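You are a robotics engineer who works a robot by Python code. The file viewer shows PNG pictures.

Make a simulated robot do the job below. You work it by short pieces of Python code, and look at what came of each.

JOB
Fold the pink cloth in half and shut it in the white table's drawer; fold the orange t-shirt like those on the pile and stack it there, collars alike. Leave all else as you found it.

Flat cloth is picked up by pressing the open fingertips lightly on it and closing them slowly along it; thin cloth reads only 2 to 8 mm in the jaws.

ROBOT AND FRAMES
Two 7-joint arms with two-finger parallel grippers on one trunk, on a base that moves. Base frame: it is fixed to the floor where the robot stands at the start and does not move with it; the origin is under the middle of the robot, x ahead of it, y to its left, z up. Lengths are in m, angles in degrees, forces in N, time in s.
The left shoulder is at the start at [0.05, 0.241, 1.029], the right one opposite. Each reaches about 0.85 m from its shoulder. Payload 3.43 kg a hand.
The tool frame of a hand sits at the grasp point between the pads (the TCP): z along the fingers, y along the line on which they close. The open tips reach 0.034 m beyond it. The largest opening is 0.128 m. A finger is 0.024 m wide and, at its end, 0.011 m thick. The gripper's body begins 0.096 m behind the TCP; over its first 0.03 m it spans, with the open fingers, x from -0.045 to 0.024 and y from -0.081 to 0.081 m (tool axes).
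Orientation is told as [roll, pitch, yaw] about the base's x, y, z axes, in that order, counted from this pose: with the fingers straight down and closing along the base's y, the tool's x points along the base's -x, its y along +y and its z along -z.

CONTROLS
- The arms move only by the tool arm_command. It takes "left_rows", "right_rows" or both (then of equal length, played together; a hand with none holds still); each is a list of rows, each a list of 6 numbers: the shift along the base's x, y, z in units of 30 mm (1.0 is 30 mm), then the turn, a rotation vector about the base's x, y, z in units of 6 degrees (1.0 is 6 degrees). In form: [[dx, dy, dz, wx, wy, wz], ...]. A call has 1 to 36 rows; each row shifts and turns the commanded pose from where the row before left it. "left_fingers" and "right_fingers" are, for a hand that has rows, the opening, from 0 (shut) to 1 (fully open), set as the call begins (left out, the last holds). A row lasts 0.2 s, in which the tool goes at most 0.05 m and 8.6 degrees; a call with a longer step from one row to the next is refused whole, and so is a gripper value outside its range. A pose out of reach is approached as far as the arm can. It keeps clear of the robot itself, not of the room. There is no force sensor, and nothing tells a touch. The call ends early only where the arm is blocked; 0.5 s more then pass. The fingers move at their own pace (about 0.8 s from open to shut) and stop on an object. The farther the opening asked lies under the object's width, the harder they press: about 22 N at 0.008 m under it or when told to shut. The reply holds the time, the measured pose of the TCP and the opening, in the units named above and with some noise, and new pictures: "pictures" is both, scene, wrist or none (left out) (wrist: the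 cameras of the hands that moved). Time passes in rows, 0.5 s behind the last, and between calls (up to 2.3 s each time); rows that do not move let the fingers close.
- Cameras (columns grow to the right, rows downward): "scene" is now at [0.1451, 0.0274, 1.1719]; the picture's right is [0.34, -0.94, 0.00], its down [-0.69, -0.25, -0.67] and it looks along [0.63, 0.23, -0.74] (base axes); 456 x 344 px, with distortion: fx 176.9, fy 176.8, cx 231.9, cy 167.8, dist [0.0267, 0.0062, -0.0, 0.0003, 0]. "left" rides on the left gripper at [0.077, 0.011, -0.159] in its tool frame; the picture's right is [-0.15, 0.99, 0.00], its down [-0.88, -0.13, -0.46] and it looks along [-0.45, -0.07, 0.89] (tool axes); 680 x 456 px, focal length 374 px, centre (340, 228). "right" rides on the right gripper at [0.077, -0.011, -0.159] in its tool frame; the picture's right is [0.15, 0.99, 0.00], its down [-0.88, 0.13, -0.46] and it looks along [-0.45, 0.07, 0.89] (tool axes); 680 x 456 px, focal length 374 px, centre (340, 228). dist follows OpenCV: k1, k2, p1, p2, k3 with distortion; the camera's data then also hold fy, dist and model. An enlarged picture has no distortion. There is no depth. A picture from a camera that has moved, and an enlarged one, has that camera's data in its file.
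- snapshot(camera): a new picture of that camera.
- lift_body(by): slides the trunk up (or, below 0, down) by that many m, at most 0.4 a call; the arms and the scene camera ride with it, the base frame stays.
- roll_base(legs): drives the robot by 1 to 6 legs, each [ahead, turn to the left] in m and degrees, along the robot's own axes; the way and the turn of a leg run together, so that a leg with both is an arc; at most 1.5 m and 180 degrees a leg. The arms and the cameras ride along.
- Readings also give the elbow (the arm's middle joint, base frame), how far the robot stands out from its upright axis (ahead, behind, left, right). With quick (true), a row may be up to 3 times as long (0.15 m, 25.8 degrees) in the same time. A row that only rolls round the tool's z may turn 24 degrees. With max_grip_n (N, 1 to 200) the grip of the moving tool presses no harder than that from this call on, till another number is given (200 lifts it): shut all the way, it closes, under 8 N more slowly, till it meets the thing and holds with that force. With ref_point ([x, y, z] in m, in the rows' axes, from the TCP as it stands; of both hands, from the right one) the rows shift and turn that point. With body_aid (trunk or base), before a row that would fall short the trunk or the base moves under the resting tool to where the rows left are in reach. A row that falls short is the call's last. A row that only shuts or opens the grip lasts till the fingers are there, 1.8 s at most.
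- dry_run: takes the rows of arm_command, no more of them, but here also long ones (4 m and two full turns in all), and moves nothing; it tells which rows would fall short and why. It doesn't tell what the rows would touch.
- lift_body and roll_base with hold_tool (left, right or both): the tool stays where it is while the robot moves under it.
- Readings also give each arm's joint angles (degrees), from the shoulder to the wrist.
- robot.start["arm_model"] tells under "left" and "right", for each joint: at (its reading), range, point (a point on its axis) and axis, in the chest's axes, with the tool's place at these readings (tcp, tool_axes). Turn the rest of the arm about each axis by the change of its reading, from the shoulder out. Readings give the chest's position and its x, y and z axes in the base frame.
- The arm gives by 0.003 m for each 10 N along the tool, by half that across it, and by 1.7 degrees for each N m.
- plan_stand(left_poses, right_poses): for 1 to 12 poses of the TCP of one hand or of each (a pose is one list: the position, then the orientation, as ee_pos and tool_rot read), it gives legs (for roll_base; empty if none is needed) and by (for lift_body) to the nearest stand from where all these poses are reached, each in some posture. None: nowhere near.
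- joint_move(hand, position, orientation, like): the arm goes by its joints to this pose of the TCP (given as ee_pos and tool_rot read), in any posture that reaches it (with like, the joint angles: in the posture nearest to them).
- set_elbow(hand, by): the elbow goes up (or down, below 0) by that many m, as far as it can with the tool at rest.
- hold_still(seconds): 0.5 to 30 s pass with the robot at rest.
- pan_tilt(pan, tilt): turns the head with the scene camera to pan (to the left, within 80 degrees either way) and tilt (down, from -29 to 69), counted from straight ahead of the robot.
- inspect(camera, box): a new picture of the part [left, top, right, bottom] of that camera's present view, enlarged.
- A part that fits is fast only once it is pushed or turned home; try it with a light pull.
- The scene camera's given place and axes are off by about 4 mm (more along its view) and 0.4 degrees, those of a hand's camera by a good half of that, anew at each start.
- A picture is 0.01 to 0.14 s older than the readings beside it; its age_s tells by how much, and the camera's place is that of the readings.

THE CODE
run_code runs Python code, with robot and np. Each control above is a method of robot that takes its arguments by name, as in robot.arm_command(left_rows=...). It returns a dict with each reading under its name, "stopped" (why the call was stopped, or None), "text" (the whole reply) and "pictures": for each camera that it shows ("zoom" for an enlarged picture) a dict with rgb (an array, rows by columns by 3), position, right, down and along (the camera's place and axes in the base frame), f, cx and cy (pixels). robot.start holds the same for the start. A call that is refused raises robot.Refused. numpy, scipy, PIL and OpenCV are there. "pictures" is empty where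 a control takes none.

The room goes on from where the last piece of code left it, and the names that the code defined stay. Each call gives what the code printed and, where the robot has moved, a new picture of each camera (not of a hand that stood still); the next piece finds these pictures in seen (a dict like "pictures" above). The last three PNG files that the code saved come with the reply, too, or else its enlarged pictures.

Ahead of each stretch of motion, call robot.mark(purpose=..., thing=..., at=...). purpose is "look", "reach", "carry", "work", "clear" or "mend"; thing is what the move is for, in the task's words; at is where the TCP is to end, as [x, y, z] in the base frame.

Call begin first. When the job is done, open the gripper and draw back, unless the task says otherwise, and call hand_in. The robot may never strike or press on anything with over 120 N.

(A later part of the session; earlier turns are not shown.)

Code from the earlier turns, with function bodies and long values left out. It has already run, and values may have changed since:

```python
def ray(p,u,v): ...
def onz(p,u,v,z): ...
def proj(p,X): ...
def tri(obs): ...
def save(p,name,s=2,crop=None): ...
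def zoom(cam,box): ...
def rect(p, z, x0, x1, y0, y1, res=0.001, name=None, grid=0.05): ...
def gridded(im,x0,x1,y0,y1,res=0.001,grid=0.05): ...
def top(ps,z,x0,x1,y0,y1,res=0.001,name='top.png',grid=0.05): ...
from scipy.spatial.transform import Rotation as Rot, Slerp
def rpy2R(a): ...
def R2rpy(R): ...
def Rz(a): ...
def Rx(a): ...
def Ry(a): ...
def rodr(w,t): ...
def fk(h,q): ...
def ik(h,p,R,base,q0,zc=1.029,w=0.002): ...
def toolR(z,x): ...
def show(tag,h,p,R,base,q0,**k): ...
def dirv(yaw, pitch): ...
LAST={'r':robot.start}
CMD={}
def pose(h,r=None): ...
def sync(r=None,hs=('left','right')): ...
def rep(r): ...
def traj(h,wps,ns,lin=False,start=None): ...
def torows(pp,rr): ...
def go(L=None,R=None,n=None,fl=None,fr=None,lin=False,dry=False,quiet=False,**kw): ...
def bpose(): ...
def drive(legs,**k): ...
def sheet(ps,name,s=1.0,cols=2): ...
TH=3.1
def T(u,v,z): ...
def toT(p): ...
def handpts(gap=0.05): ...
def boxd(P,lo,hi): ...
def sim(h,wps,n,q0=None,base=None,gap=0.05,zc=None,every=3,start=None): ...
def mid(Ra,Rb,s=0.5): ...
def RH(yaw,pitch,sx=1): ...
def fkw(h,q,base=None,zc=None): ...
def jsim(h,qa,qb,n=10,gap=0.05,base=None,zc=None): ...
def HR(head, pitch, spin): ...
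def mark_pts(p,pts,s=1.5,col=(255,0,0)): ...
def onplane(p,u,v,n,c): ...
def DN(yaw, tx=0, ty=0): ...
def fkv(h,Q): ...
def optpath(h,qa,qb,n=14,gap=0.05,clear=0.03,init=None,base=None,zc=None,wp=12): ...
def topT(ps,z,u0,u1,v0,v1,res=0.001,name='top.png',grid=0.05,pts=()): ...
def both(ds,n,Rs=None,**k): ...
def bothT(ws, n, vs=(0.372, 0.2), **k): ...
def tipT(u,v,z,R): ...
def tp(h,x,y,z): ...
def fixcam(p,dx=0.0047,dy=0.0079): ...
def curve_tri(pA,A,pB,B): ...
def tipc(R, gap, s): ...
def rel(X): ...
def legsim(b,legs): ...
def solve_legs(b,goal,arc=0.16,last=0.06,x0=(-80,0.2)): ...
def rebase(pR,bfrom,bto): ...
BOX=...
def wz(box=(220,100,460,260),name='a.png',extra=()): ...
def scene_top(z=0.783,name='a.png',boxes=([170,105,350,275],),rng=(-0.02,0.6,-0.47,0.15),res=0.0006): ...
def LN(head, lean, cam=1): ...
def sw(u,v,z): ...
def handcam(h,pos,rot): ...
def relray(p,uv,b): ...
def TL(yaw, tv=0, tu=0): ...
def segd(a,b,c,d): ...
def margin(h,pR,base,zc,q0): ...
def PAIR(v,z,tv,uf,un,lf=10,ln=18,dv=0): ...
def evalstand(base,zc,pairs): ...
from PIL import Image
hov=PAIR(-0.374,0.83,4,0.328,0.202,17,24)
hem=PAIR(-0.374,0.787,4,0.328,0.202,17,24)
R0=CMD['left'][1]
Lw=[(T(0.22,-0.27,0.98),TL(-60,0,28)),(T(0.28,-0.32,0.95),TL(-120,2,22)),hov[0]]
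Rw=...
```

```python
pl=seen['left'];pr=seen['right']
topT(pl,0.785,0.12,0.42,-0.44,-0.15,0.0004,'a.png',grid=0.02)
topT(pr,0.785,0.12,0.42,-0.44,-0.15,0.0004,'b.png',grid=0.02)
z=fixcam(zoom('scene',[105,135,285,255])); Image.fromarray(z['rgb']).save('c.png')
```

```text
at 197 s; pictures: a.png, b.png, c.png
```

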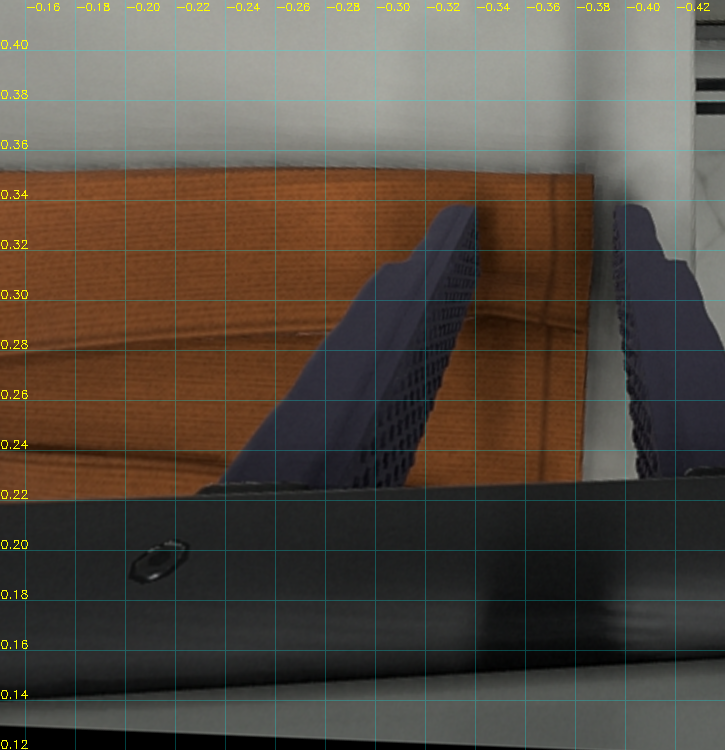

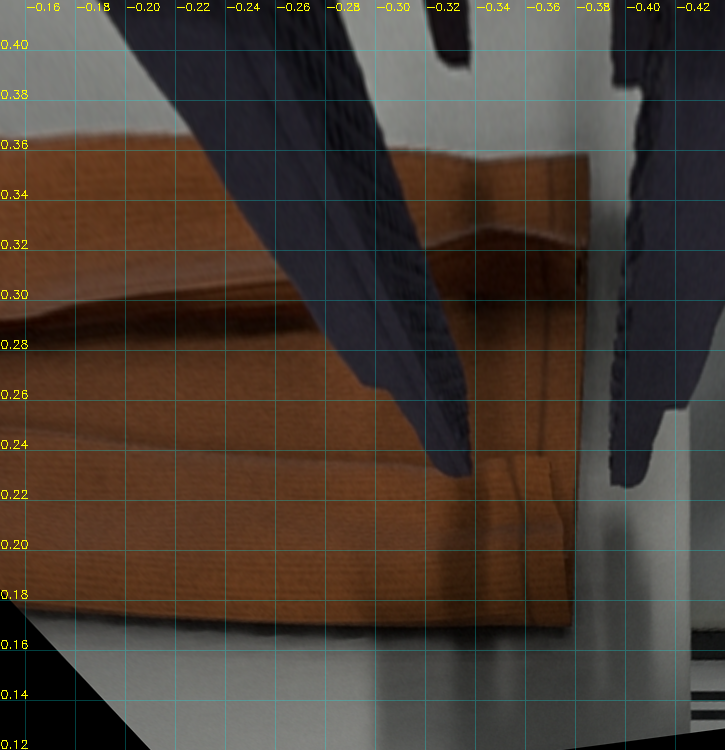

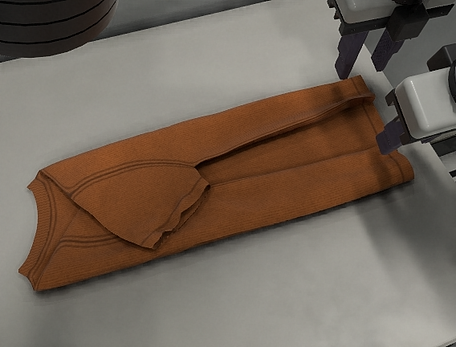

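```python
hL=tipT(0.331,-0.3705,0.7845,TL(-180,4,18)); hR=tipT(0.207,-0.3645,0.786,TL(0,4,23))
evalstand(bpose(),1.128,[(hL,hR)])
up=np.array([0,0,0.012])
Lw=[(hL[0]+up,hL[1]),hL];Rw=[(hR[0]+up,hR[1]),hR]
r=go(L=Lw,R=Rw,n=[3,3],dry=True)
if 'every row is in reach' in r['text']:
    r=go(L=Lw,R=Rw,n=[3,3])
    a,b=wz()
```

```text
L [  82.  -20.  -93.    8.   99.  -88. -130.] 0.611 0.029  R [  57.   49. -102.  130.  -12.  -62.   92.] 0.294 0.000 sep 0.298
left rows 6 max step 0.018 m 11.4 deg
right rows 6 max step 0.021 m 11.4 deg
left hand would fall short: row 1, 2, 3, 4, 5, 6 (row 1: the arm would meet the robot's body; short by 0.009 m and 6.0 degrees; no clear posture reaches the last pose from here; it does with the base 0.2 m ahead and 0.0 to the left; it does with the tool turned by [-19.0, -23.0, 5.0] degrees about the base axes; with body_aid the robot looks for a place from which the rows are in reach)
at 197 s; pictures: scene
```

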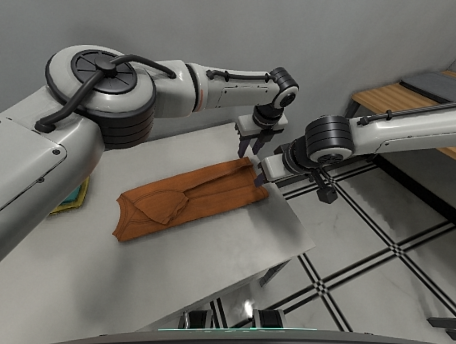

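```python
for nm,(p,R) in dict(hovL=hov[0],hL=hL,cmdL=CMD['left'],hovR=hov[1],hR=hR,cmdR=CMD['right']).items():
    print(nm,toT(p).round(3),(Rz(-TH)@R).round(2).tolist())
print((Rz(-TH)@TL(-180,4,17)).round(2).tolist()); print((Rz(-TH)@PAIR(-0.374,0.83,4,0.328,0.202,17,24)[0][1]).round(2).tolist())
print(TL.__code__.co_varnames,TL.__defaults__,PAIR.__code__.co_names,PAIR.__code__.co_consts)
```

```text
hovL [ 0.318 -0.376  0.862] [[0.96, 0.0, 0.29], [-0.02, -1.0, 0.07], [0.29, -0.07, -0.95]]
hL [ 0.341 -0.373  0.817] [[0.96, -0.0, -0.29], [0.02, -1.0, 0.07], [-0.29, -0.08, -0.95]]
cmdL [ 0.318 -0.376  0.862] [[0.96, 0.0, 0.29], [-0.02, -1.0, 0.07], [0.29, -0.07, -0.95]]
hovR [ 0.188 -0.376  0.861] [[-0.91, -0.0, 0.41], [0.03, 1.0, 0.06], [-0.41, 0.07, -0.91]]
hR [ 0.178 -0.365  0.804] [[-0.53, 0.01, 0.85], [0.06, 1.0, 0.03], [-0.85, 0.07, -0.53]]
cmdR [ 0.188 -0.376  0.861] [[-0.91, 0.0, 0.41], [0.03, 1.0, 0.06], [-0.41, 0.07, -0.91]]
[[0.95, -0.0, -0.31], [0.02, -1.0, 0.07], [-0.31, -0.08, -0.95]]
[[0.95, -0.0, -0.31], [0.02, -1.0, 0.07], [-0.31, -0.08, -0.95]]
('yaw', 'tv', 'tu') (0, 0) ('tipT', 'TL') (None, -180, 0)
at 197 s; pictures: none, as the robot has not moved
```

```python
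R0=np.diag([-1.,1,-1])
print(np.abs(TL(-180,4,17)-hov[0][1]).max(), np.abs(pose('left',LAST['r'])[1]-CMD['left'][1]).max())
hL=tipT(0.331,-0.3705,0.7845,TL(-180,4,18)); hR=tipT(0.207,-0.3645,0.786,TL(0,4,23))
evalstand(bpose(),1.128,[(hL,hR)])
Lw=[(hL[0]+up,hL[1]),hL];Rw=[(hR[0]+up,hR[1]),hR]
r=go(L=Lw,R=Rw,n=[3,3],dry=True)
if 'every row is in reach' in r['text'] and np.abs(TL(-180,4,17)-hov[0][1]).max()<1e-6:
    r=go(L=Lw,R=Rw,n=[3,3])
    za,zb=wz()
```

```text
0.0 0.0032016542374213794
   L [  85.  -14. -102.   46.   76.  -80.  -97.] 0.578 0.000  R [  83.   40. -100.  117.   59.  -65.   65.] 0.353 0.000 sep 0.134
left rows 6 max step 0.014 m 0.3 deg
right rows 6 max step 0.014 m 0.3 deg
every row is in reach
t 198.5 stopped None base [0.3315, 0.227, -17.9] chest z 1.1275
  left [0.8631, -0.0001, 0.8181] [-4.4, 18.2, -178.3] gap 0.0421 q [91.7, -16.2, -117.3, 45.0, 92.1, -73.2, -96.7] dev(mm) [-0.1 -0.2  1.3]
  right [0.7359, -0.0005, 0.8183] [4.1, -23.0, 1.5] gap 0.0417 q [97.1, 35.8, -116.4, 117.0, 62.8, -54.6, 71.6] dev(mm) [-0.4  0.2  1.1]
a.png cell 680 456
at 198 s; pictures: scene, right, left, a.png
```

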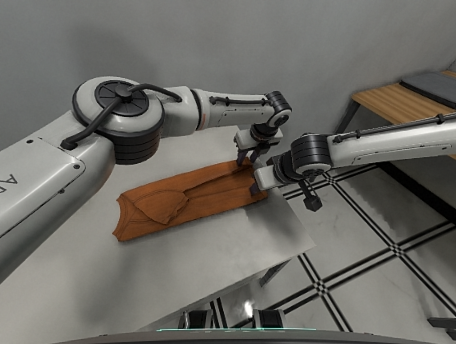

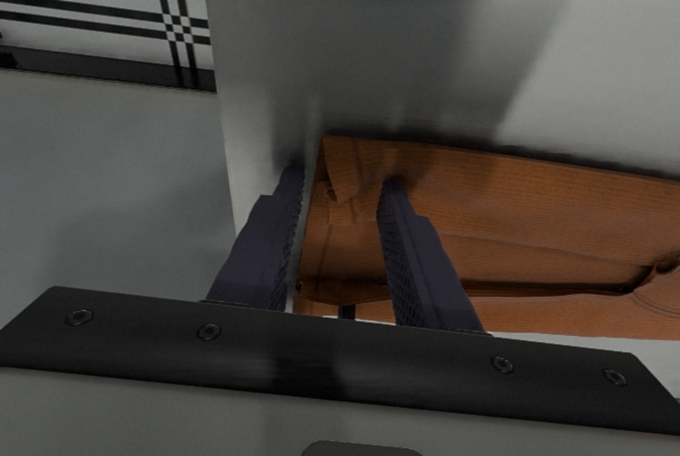

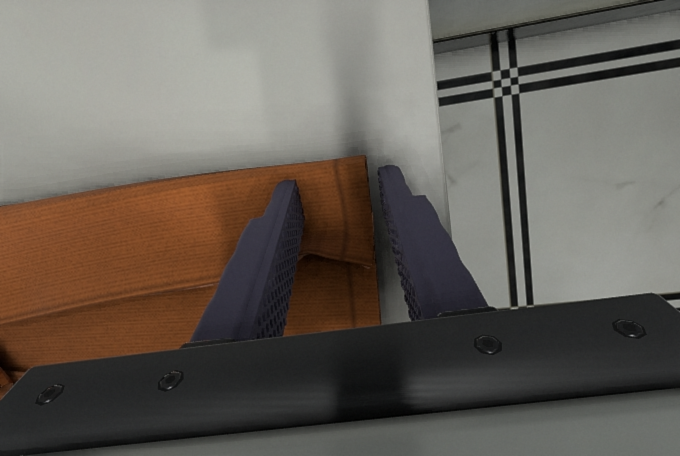

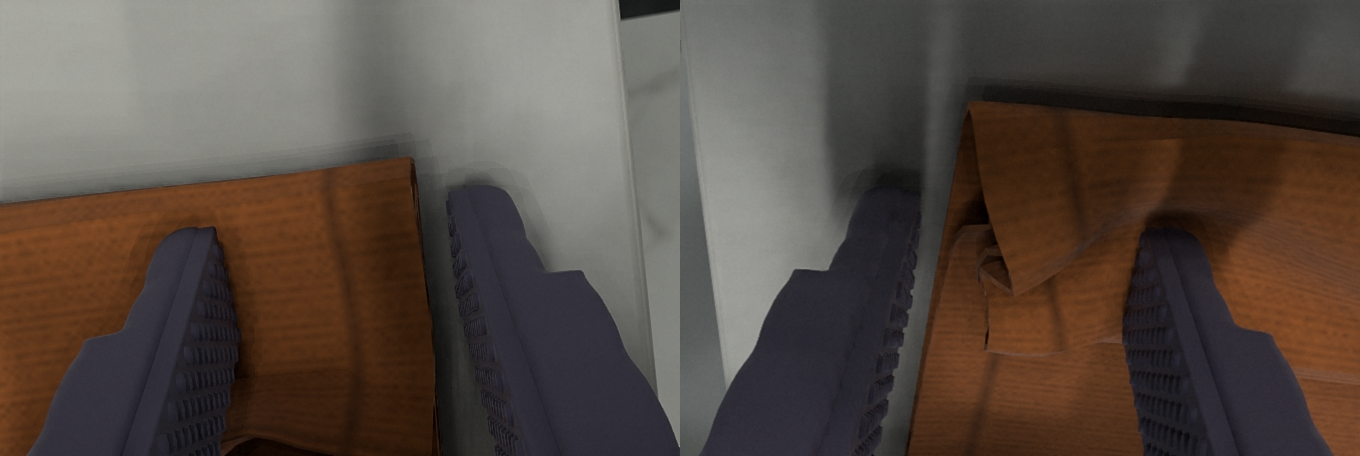

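```python
robot.mark(purpose='work',thing='orange t-shirt hem (pinch)',at=[float(x) for x in hL[0]])
dn=np.array([0,0,-0.0007])
r=go(L=[(hL[0]+dn,None)],R=[(hR[0]+dn,None)],n=1,fl=0,fr=0,max_grip_n=7.5)
if max(r['left_finger_gap'],r['right_finger_gap'])>0.02:
    r=go(L=[(None,None)],R=[(None,None)],n=1,fl=0,fr=0,max_grip_n=7.5)
za,zb=wz()
```

```text
t 202.3 stopped None base [0.3315, 0.227, -17.9] chest z 1.1273
  left [0.863, 0.0002, 0.819] [-4.3, 18.0, -178.1] gap 0.0073 q [91.6, -16.1, -116.9, 44.8, 92.0, -73.5, -96.7] dev(mm) [-0.2  0.1  2.9]
  right [0.736, 0.0004, 0.8194] [4.4, -23.3, 1.6] gap 0.0055 q [96.9, 36.2, -116.1, 117.2, 62.5, -54.4, 71.4] dev(mm) [-0.3  1.1  2.9]
a.png cell 680 456
at 202 s; pictures: scene, right, left, a.png
```

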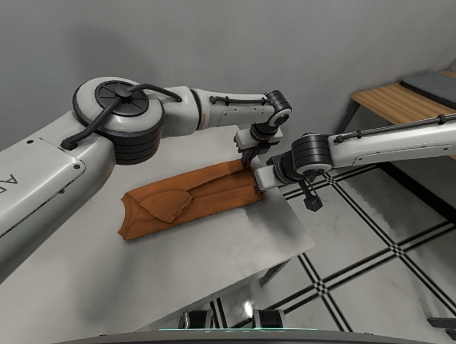

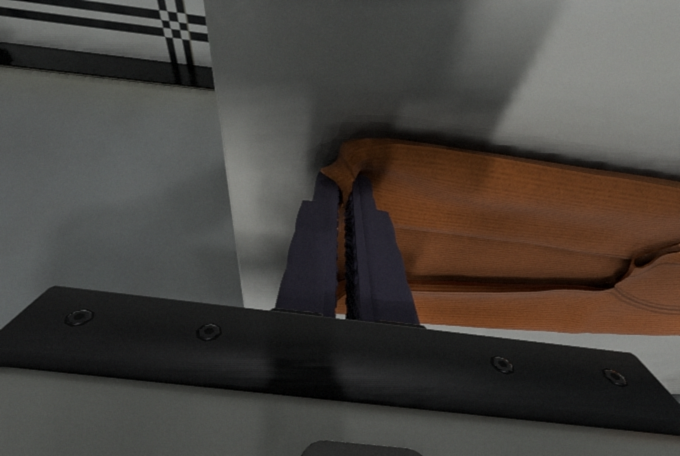

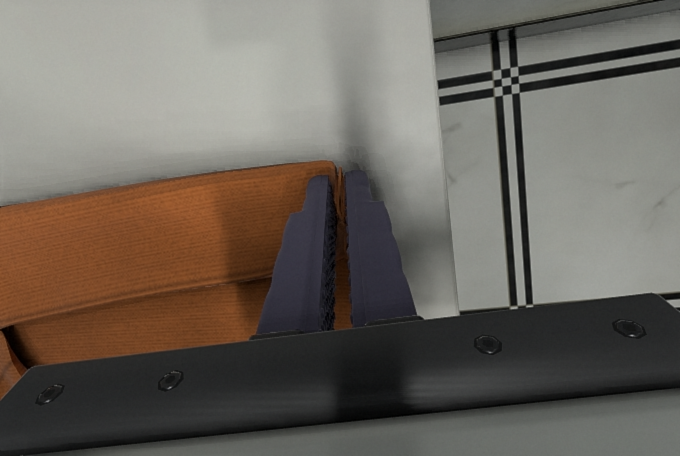

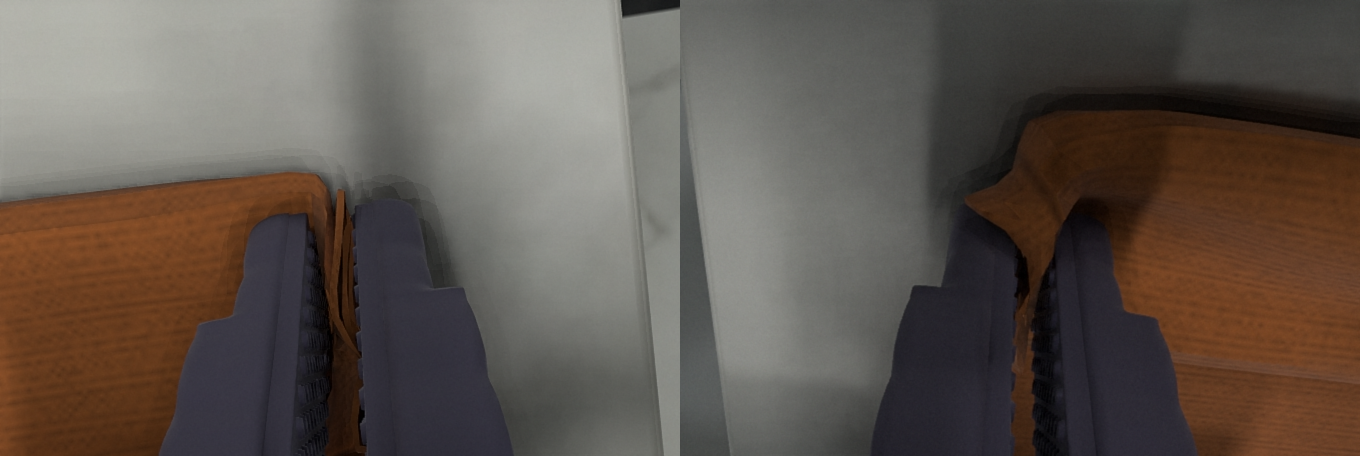

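```python
ps=scene_top(0.786,'a.png',boxes=([105,135,285,255],),rng=(0.08,0.45,-0.43,0.12),res=0.0005)
Image.fromarray(ps[0]['rgb']).resize((1368,int(1368*ps[0]['rgb'].shape[0]/ps[0]['rgb'].shape[1]))).save('b.png')
```

```text
at 202 s; pictures: a.png, b.png
```

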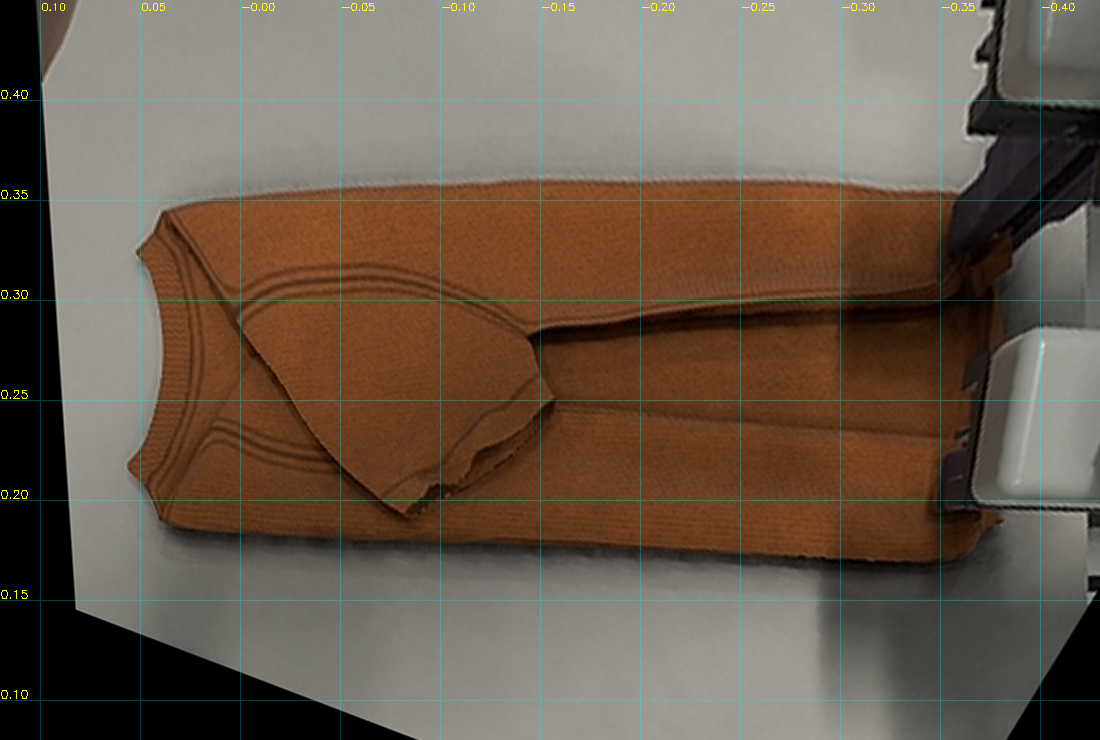

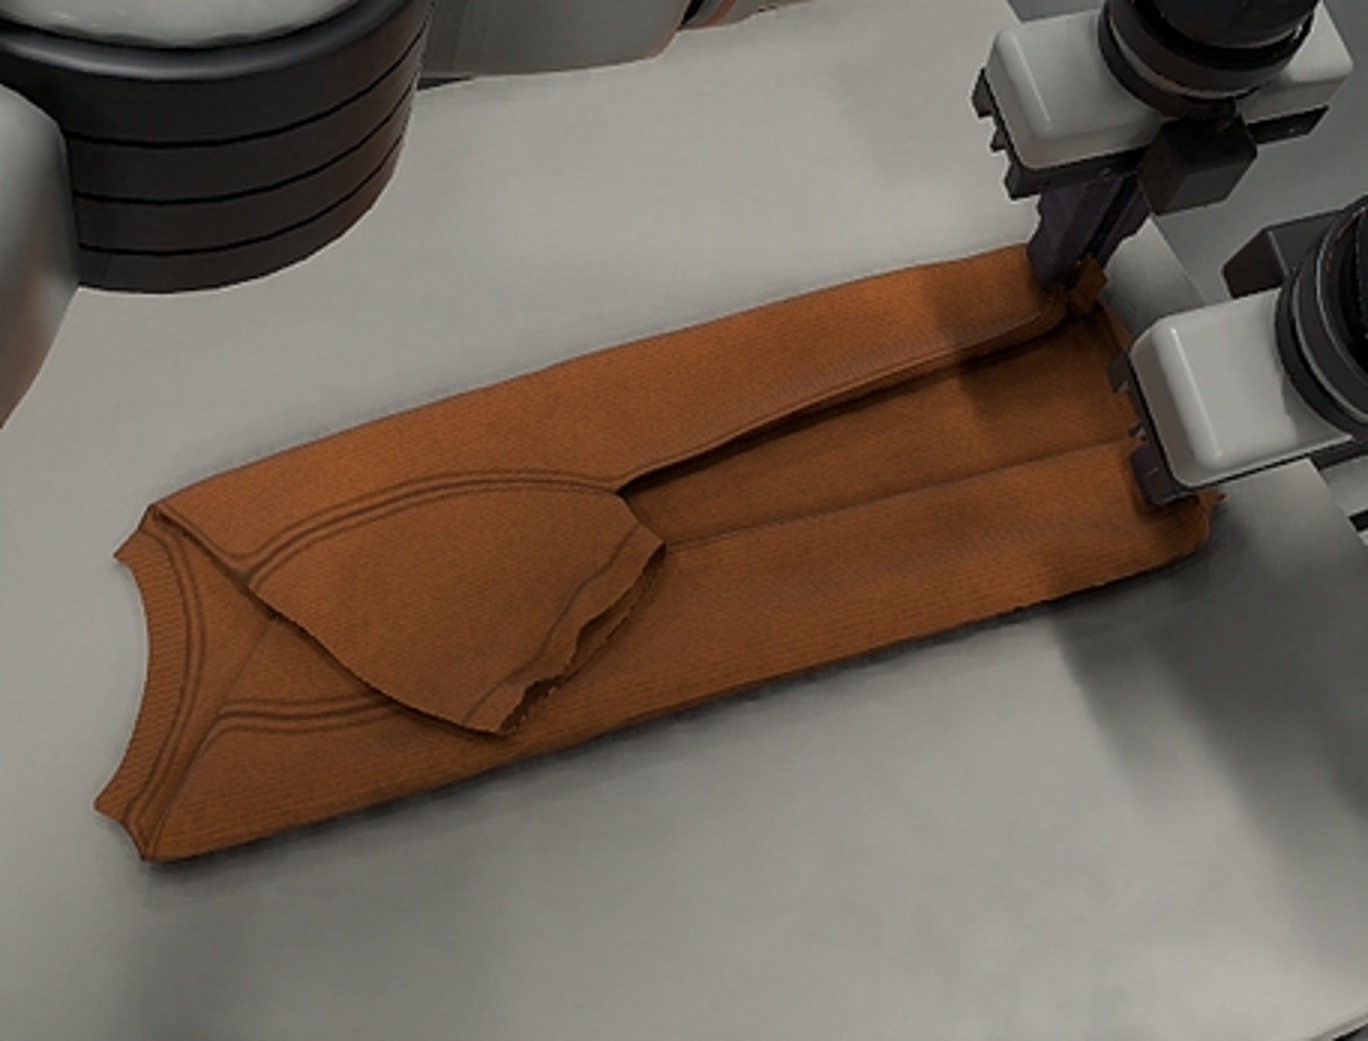

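```python
b0=bpose()
def PP(v,z,tv,uf,un,lf,ln,dv=-0.003): return (tipT(uf,v+dv,z,TL(-180,tv,lf)),tipT(un,v,z,TL(0,tv,ln)))
sw1=[PP(-0.350,0.825,6,0.331,0.207,18,23,-0.006),PP(-0.29,0.895,4,0.331,0.209,17,23,-0.005),PP(-0.19,0.945,-3,0.331,0.211,17,24,-0.004)]
for turn in (0,15,20,25,30):
    print('turn',turn); bb=[b0[0],b0[1],b0[2]+turn]
    evalstand(bb,1.128,[sw1[2],PP(-0.09,0.915,-10,0.331,0.214,15,25),PP(0.008,0.812,-15,0.331,0.217,13,26),PP(0.008,0.812,-25,0.331,0.217,13,26)])
r=go(L=[w[0] for w in sw1],R=[w[1] for w in sw1],n=[4,5,6],dry=True)
```

```text
turn 0
   L [101.  30. -91. 100.  83. -91. -89.] 0.423 0.000  R [106.   4. -92. 108.  81. -84.  84.] 0.391 0.000 sep 0.143
   L [ 97.  55. -90. 116.  83. -82. -96.] 0.357 0.000  R [106. -20. -95.  90.  80. -88.  87.] 0.462 0.000 sep 0.151
   L [  86.   76.  -98.  120.   77.  -61. -111.] 0.341 0.000  R [ 65. -21. -90.  89.  37. -94.  76.] 0.465 0.045 sep 0.196
   L [  84.   83.  -99.  119.   84.  -49. -120.] 0.345 0.000  R [ 60. -21. -90.  90.  29. -99.  70.] 0.461 0.061 sep 0.214
turn 15
   L [101.   9. -90.  83.  84. -87. -99.] 0.485 0.000  R [107.  20. -93. 120.  82. -89.  95.] 0.338 0.000 sep 0.138
   L [  96.   32.  -90.  101.   84.  -79. -103.] 0.421 0.000  R [105.  -6. -97. 101.  81. -93.  98.] 0.418 0.000 sep 0.147
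   L [  84.   51.  -94.  106.   80.  -64. -116.] 0.401 0.000  R [  71.  -21.  -90.   81.   45. -105.   86.] 0.491 0.014 sep 0.162
   L [  80.   57.  -92.  106.   86.  -54. -124.] 0.401 0.000  R [  69.  -21.  -90.   81.   41. -108.   81.] 0.490 0.031 sep 0.179
turn 20
   L [ 101.    1.  -90.   76.   85.  -86. -103.] 0.504 0.000  R [108.  25. -93. 125.  82. -91.  98.] 0.319 0.000 sep 0.136
   L [  96.   25.  -89.   95.   84.  -79. -106.] 0.442 0.000  R [105.  -1. -97. 105.  81. -94. 102.] 0.402 0.000 sep 0.144
   L [  84.   43.  -93.  100.   81.  -64. -119.] 0.422 0.000  R [  72.  -21.  -90.   78.   46. -108.   89.] 0.500 0.002 sep 0.147
   L [  80.   49.  -90.  100.   87.  -56. -126.] 0.422 0.000  R [  70.  -21.  -90.   78.   44. -112.   84.] 0.501 0.020 sep 0.164
turn 25
   L [ 101.   -6.  -90.   70.   85.  -85. -108.] 0.523 0.000  R [108.  30. -94. 129.  83. -92. 101.] 0.300 0.000 sep 0.132
   L [  95.   18.  -89.   89.   85.  -78. -110.] 0.463 0.000  R [105.   4. -97. 109.  82. -96. 106.] 0.386 0.000 sep 0.141
   L [  84.   35.  -93.   95.   82.  -65. -122.] 0.443 0.000  R [  94.  -20. -108.   81.   75.  -92.  103.] 0.491 0.000 sep 0.140
   L [  79.   41.  -89.   95.   88.  -57. -129.] 0.442 0.000  R [  73.  -21.  -93.   74.   50. -113.   88.] 0.512 0.008 sep 0.142
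turn 30
   L [ 101.  -13.  -90.   63.   86.  -84. -112.] 0.542 0.000  R [109.  36. -94. 133.  84. -94. 105.] 0.280 0.000 sep 0.128
   L [  95.   10.  -89.   83.   85.  -77. -114.] 0.483 0.000  R [106.   9. -98. 113.  82. -97. 110.] 0.368 0.000 sep 0.137
   L [  84.   28.  -92.   89.   83.  -65. -126.] 0.464 0.000  R [  94.  -15. -108.   85.   75.  -93.  107.] 0.475 0.000 sep 0.134
   L [  79.   33.  -88.   89.   89.  -59. -133.] 0.463 0.000  R [  87.  -21. -106.   73.   71. -104.   98.] 0.513 0.000 sep 0.125
left rows 15 max step 0.021 m 1.2 deg
right rows 15 max step 0.021 m 1.2 deg
every row is in reach
at 202 s; pictures: scene
```

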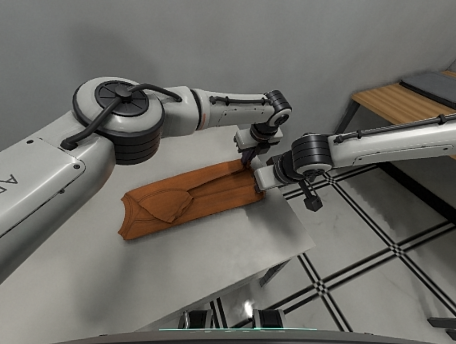

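```python
robot.mark(purpose='work',thing='orange t-shirt (fold hem to shoulders)',at=[float(x) for x in PP(0.008,0.812,-15,0.331,0.217,13,26)[0][0]])
r=go(L=[w[0] for w in sw1],R=[w[1] for w in sw1],n=[4,5,6],fl=0,fr=0,max_grip_n=15)
z1=zoom('scene',[100,100,300,260]); Image.fromarray(z1['rgb']).resize((1140,912)).save('a.png')
```

```text
t 205.7 stopped None base [0.3315, 0.227, -17.9] chest z 1.1278
  left [0.854, 0.1795, 0.978] [2.9, 16.8, -176.1] gap 0.0052 q [116.5, 27.0, -109.8, 99.2, 95.2, -76.7, -89.2] dev(mm) [ 0.  -0.8  0.5]
  right [0.7295, 0.1779, 0.9759] [-3.4, -24.0, 4.3] gap 0.0042 q [114.8, 3.2, -98.8, 107.7, 87.0, -76.0, 84.7] dev(mm) [-0.6  0.3 -0.1]
at 206 s; pictures: scene, right, left, a.png
```

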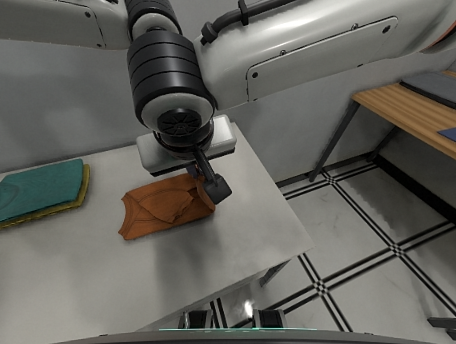

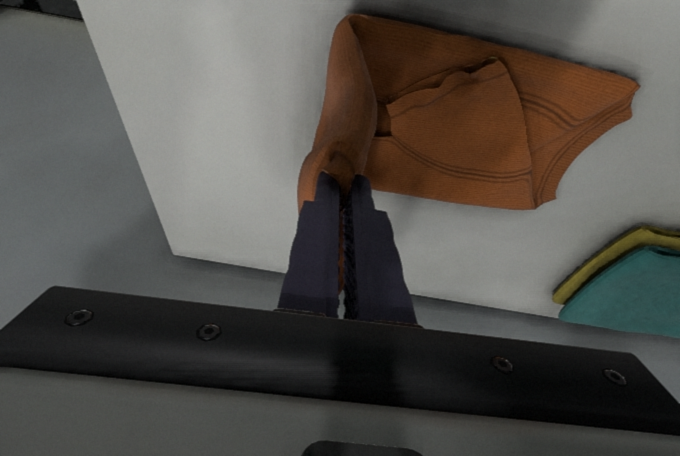

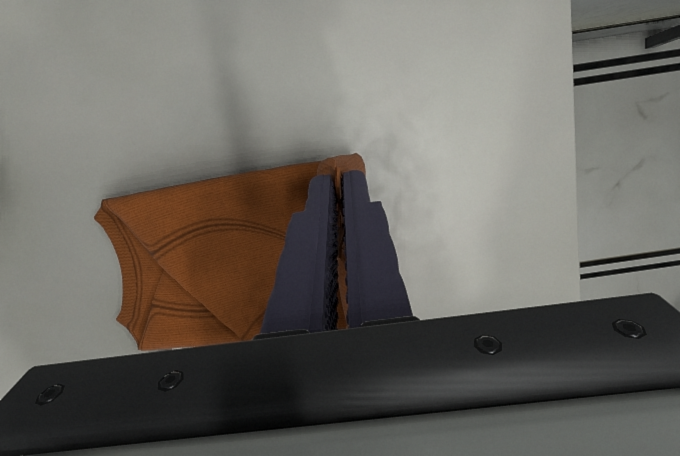

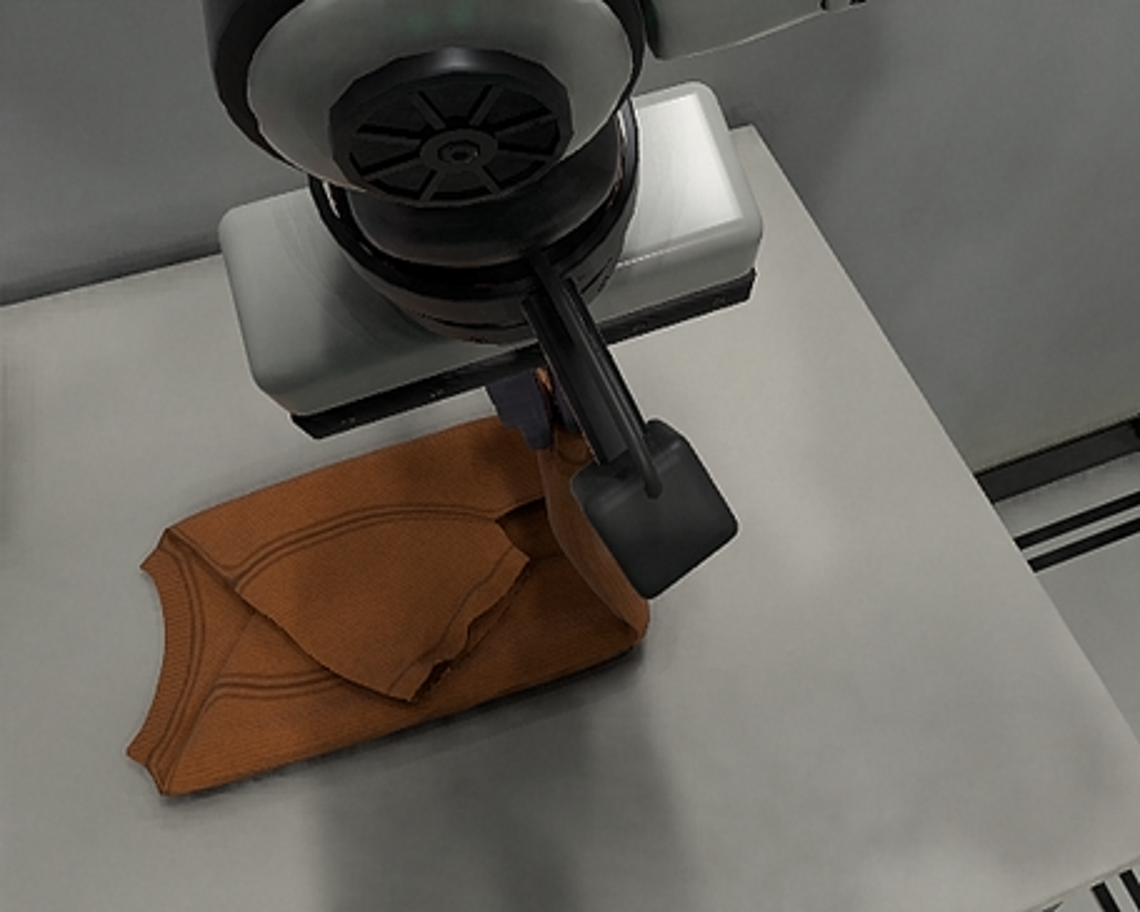

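```python
keep={h:CMD[h] for h in CMD}
r=drive([[0,29]],hold_tool='both')
for h in keep: print(h,((CMD[h][0]-keep[h][0])*1000).round(1),np.degrees(Rot.from_matrix(CMD[h][1]@keep[h][1].T).as_rotvec()).round(1))
```

```text
t 211.5 stopped None base [0.3308, 0.2254, 11.1] chest z 1.1281
  left [0.8534, 0.1795, 0.9777] [3.4, 16.9, -176.1] gap 0.0052 q [108.7, -12.0, -101.0, 64.1, 98.7, -75.4, -112.0] dev(mm) [0. 0. 0.]
  right [0.7298, 0.1766, 0.9764] [-3.5, -24.1, 4.7] gap 0.0042 q [121.3, 32.7, -105.9, 132.2, 87.9, -83.0, 104.7] dev(mm) [0. 0. 0.]
left [-0.6 -0.8  0.2] [-0.3  0.1 -0.2]
right [-0.3 -1.   0.4] [-0.2 -0.2  0.2]
at 212 s; pictures: scene
```

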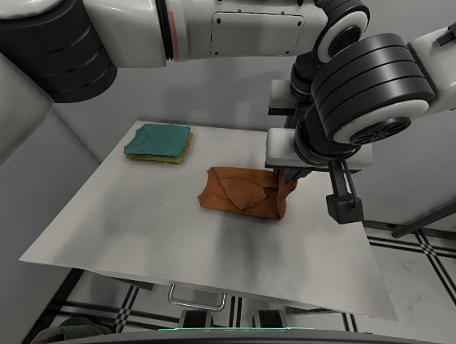

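```python
ps=scene_top(0.786,'a.png',boxes=([185,140,315,238],),rng=(0.1,0.42,-0.28,0.12),res=0.0004)
sl=robot.snapshot(camera='left')['pictures']['left']; sr=robot.snapshot(camera='right')['pictures']['right']
topT(sl,0.786,0.1,0.42,-0.28,0.12,0.0004,'b.png'); topT(sr,0.786,0.1,0.42,-0.28,0.12,0.0004,'c.png')
sw2=[PP(-0.10,0.92,-9,0.331,0.213,15,24),PP(-0.035,0.865,-13,0.331,0.215,14,25),PP(-0.005,0.83,-14,0.331,0.216,13,25),PP(0.008,0.813,-14,0.331,0.216,13,25)]
r=go(L=[w[0] for w in sw2],R=[w[1] for w in sw2],n=[5,5,3,3],dry=True)
```

```text
left rows 16 max step 0.022 m 1.2 deg
right rows 16 max step 0.021 m 1.2 deg
every row is in reach
at 212 s; pictures: scene, a.png, b.png, c.png
```

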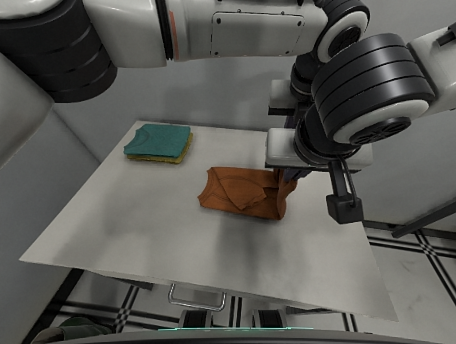

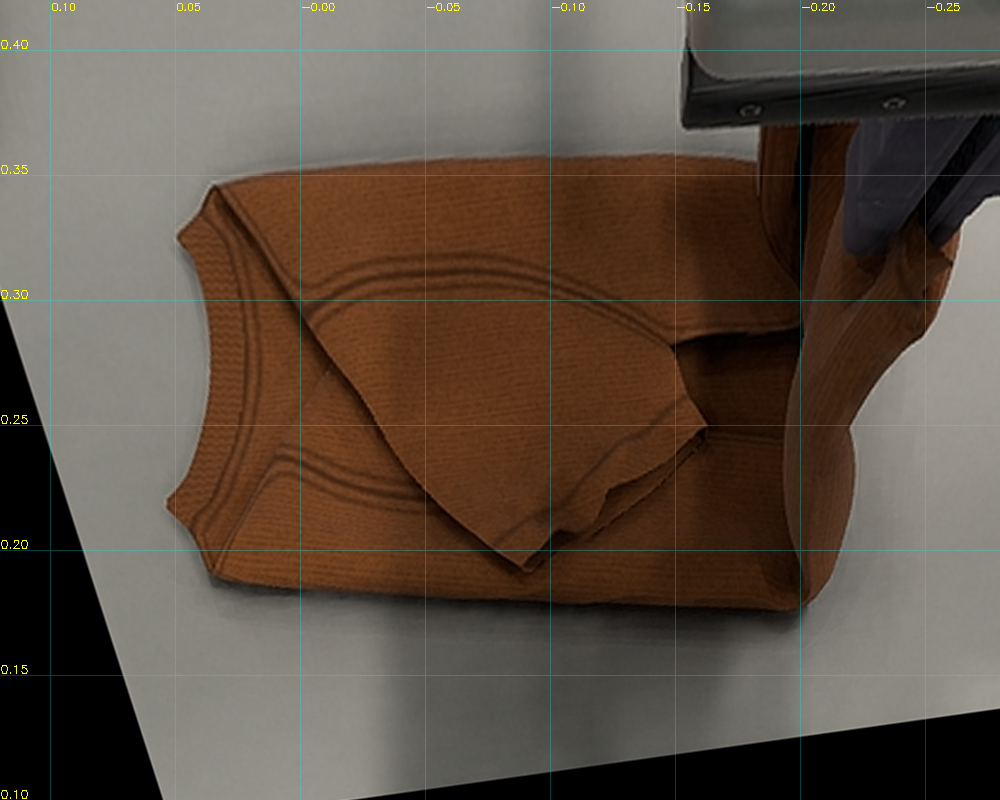

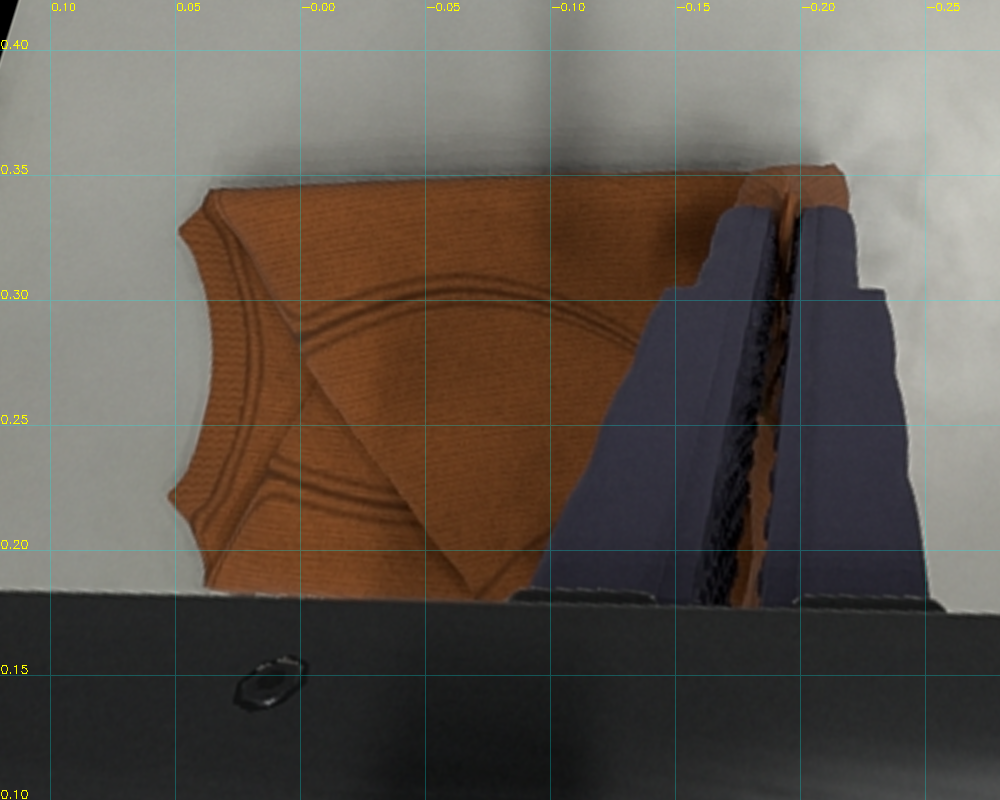

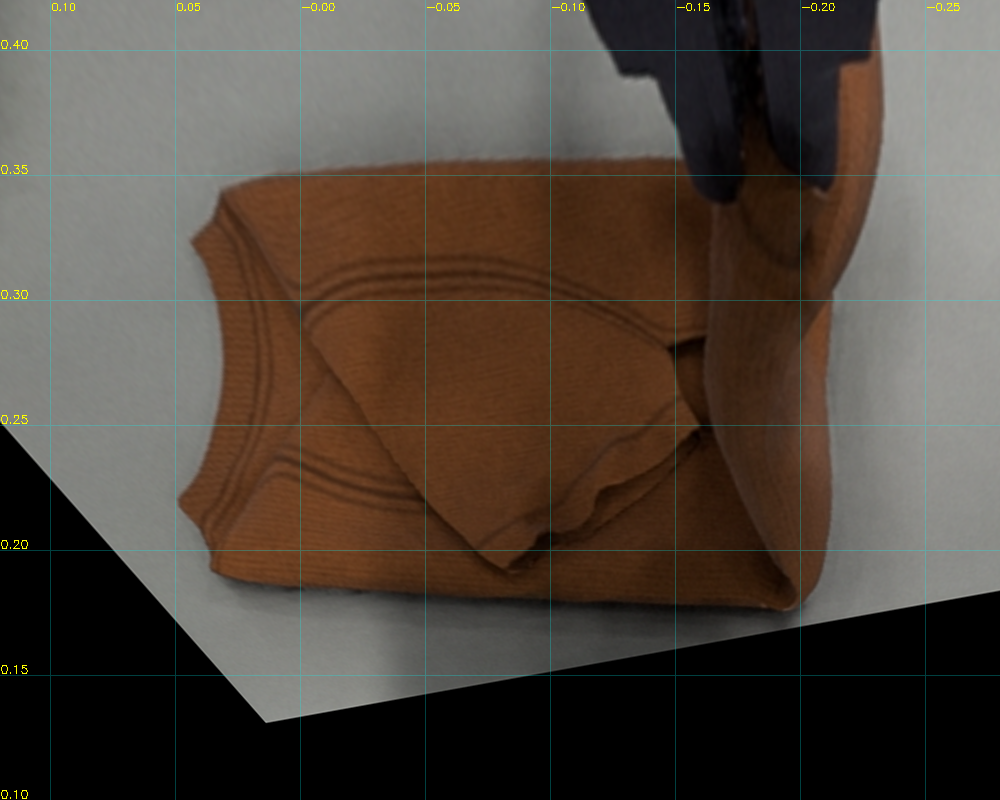

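```python
sw2=[PP(-0.105,0.92,-9,0.333,0.212,15,24),PP(-0.045,0.868,-13,0.335,0.213,14,25,-0.002),PP(-0.014,0.832,-15,0.336,0.214,13,25,-0.001),PP(-0.003,0.815,-16,0.336,0.214,13,25,0)]
r=go(L=[w[0] for w in sw2],R=[w[1] for w in sw2],n=[5,5,3,3],dry=True)
if 'every row is in reach' in r['text']:
    r=go(L=[w[0] for w in sw2],R=[w[1] for w in sw2],n=[5,5,3,3])
    sl=robot.snapshot(camera='left')['pictures']['left']; sr=robot.snapshot(camera='right')['pictures']['right']
    topT(sl,0.795,0.1,0.42,-0.28,0.12,0.0004,'b.png'); topT(sr,0.795,0.1,0.42,-0.28,0.12,0.0004,'c.png')
```

```text
left rows 16 max step 0.021 m 1.2 deg
right rows 16 max step 0.020 m 1.2 deg
every row is in reach
t 215.2 stopped None base [0.3308, 0.2254, 11.1] chest z 1.1281
  left [0.8506, 0.3788, 0.8467] [16.5, 12.6, -173.3] gap 0.0051 q [93.5, 26.7, -105.9, 88.1, 92.7, -55.2, -125.4] dev(mm) [ 0.1 -0.1 -0.1]
  right [0.7222, 0.3712, 0.8446] [-17.5, -24.2, 10.2] gap 0.0042 q [99.9, -16.4, -112.9, 85.9, 82.3, -87.9, 107.2] dev(mm) [ 0.2 -0.1 -0. ]
at 215 s; pictures: scene, right, left, b.png, c.png
```

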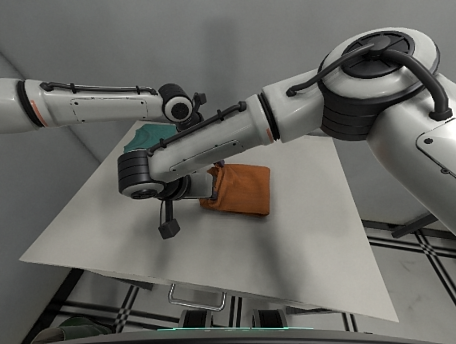

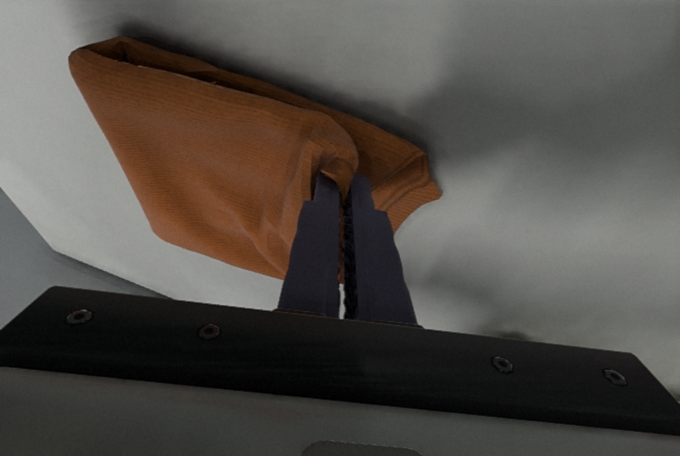

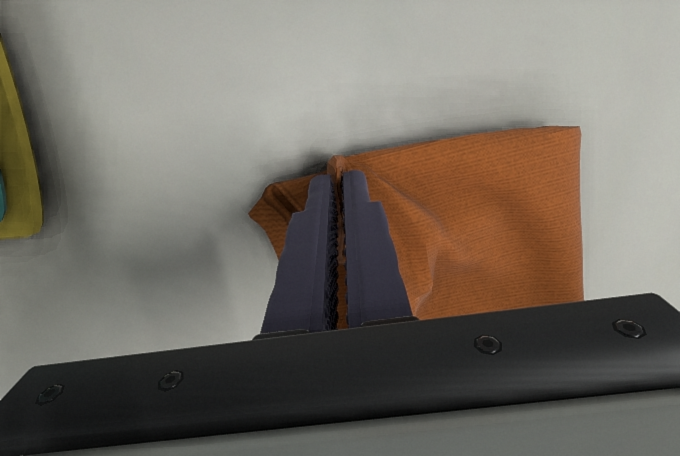

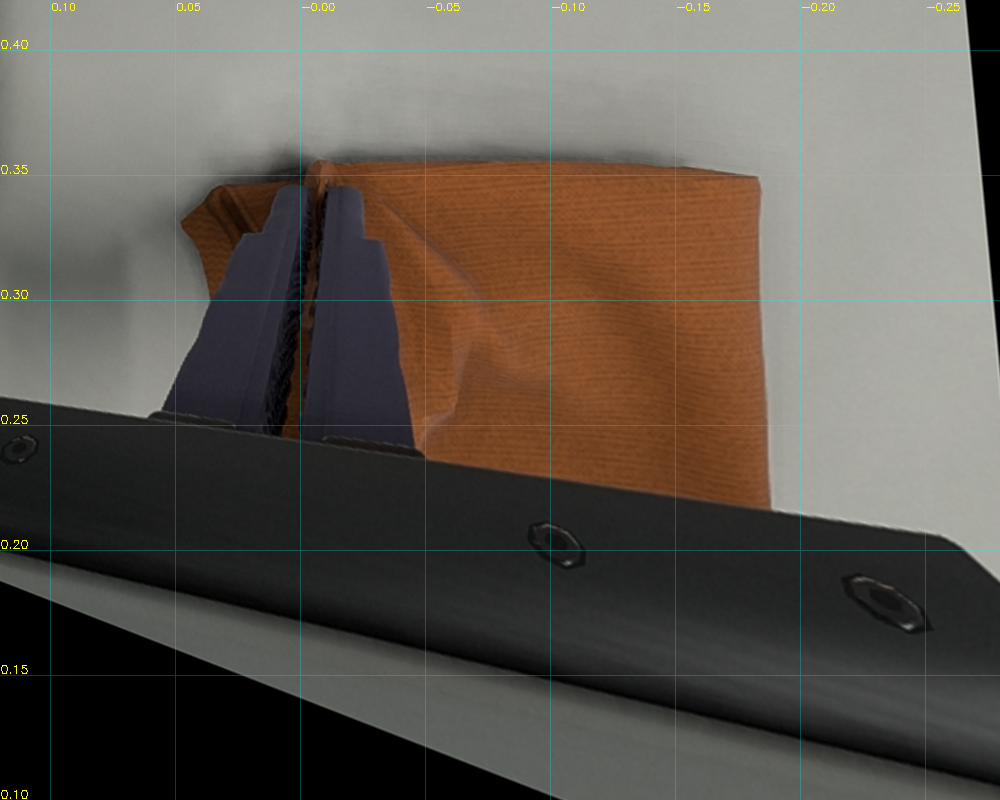

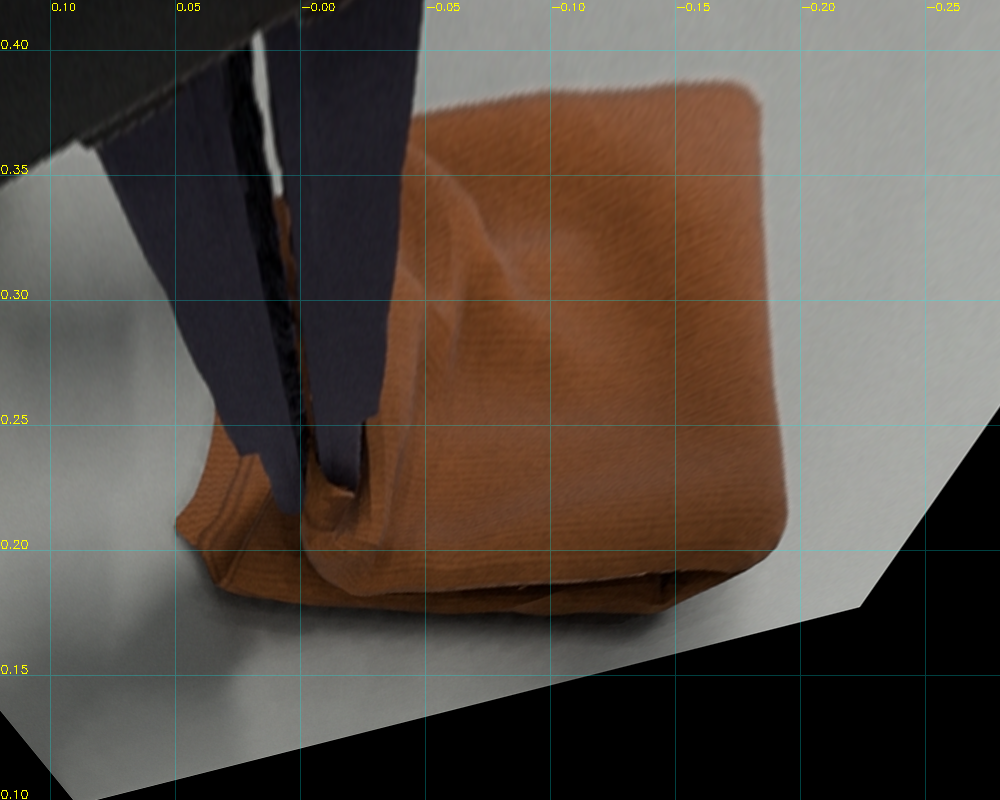

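```python
def big(cam,box,name,W=1300):
    z_=zoom(cam,box); im=Image.fromarray(z_['rgb']); im.resize((W,int(W*im.size[1]/im.size[0])),Image.LANCZOS).save(name); return z_
zr=big('right',[210,90,460,300],'a.png'); zl=big('left',[230,130,500,330],'b.png'); zs=big('scene',[190,150,285,225],'c.png')
```

```text
at 215 s; pictures: a.png, b.png, c.png
```

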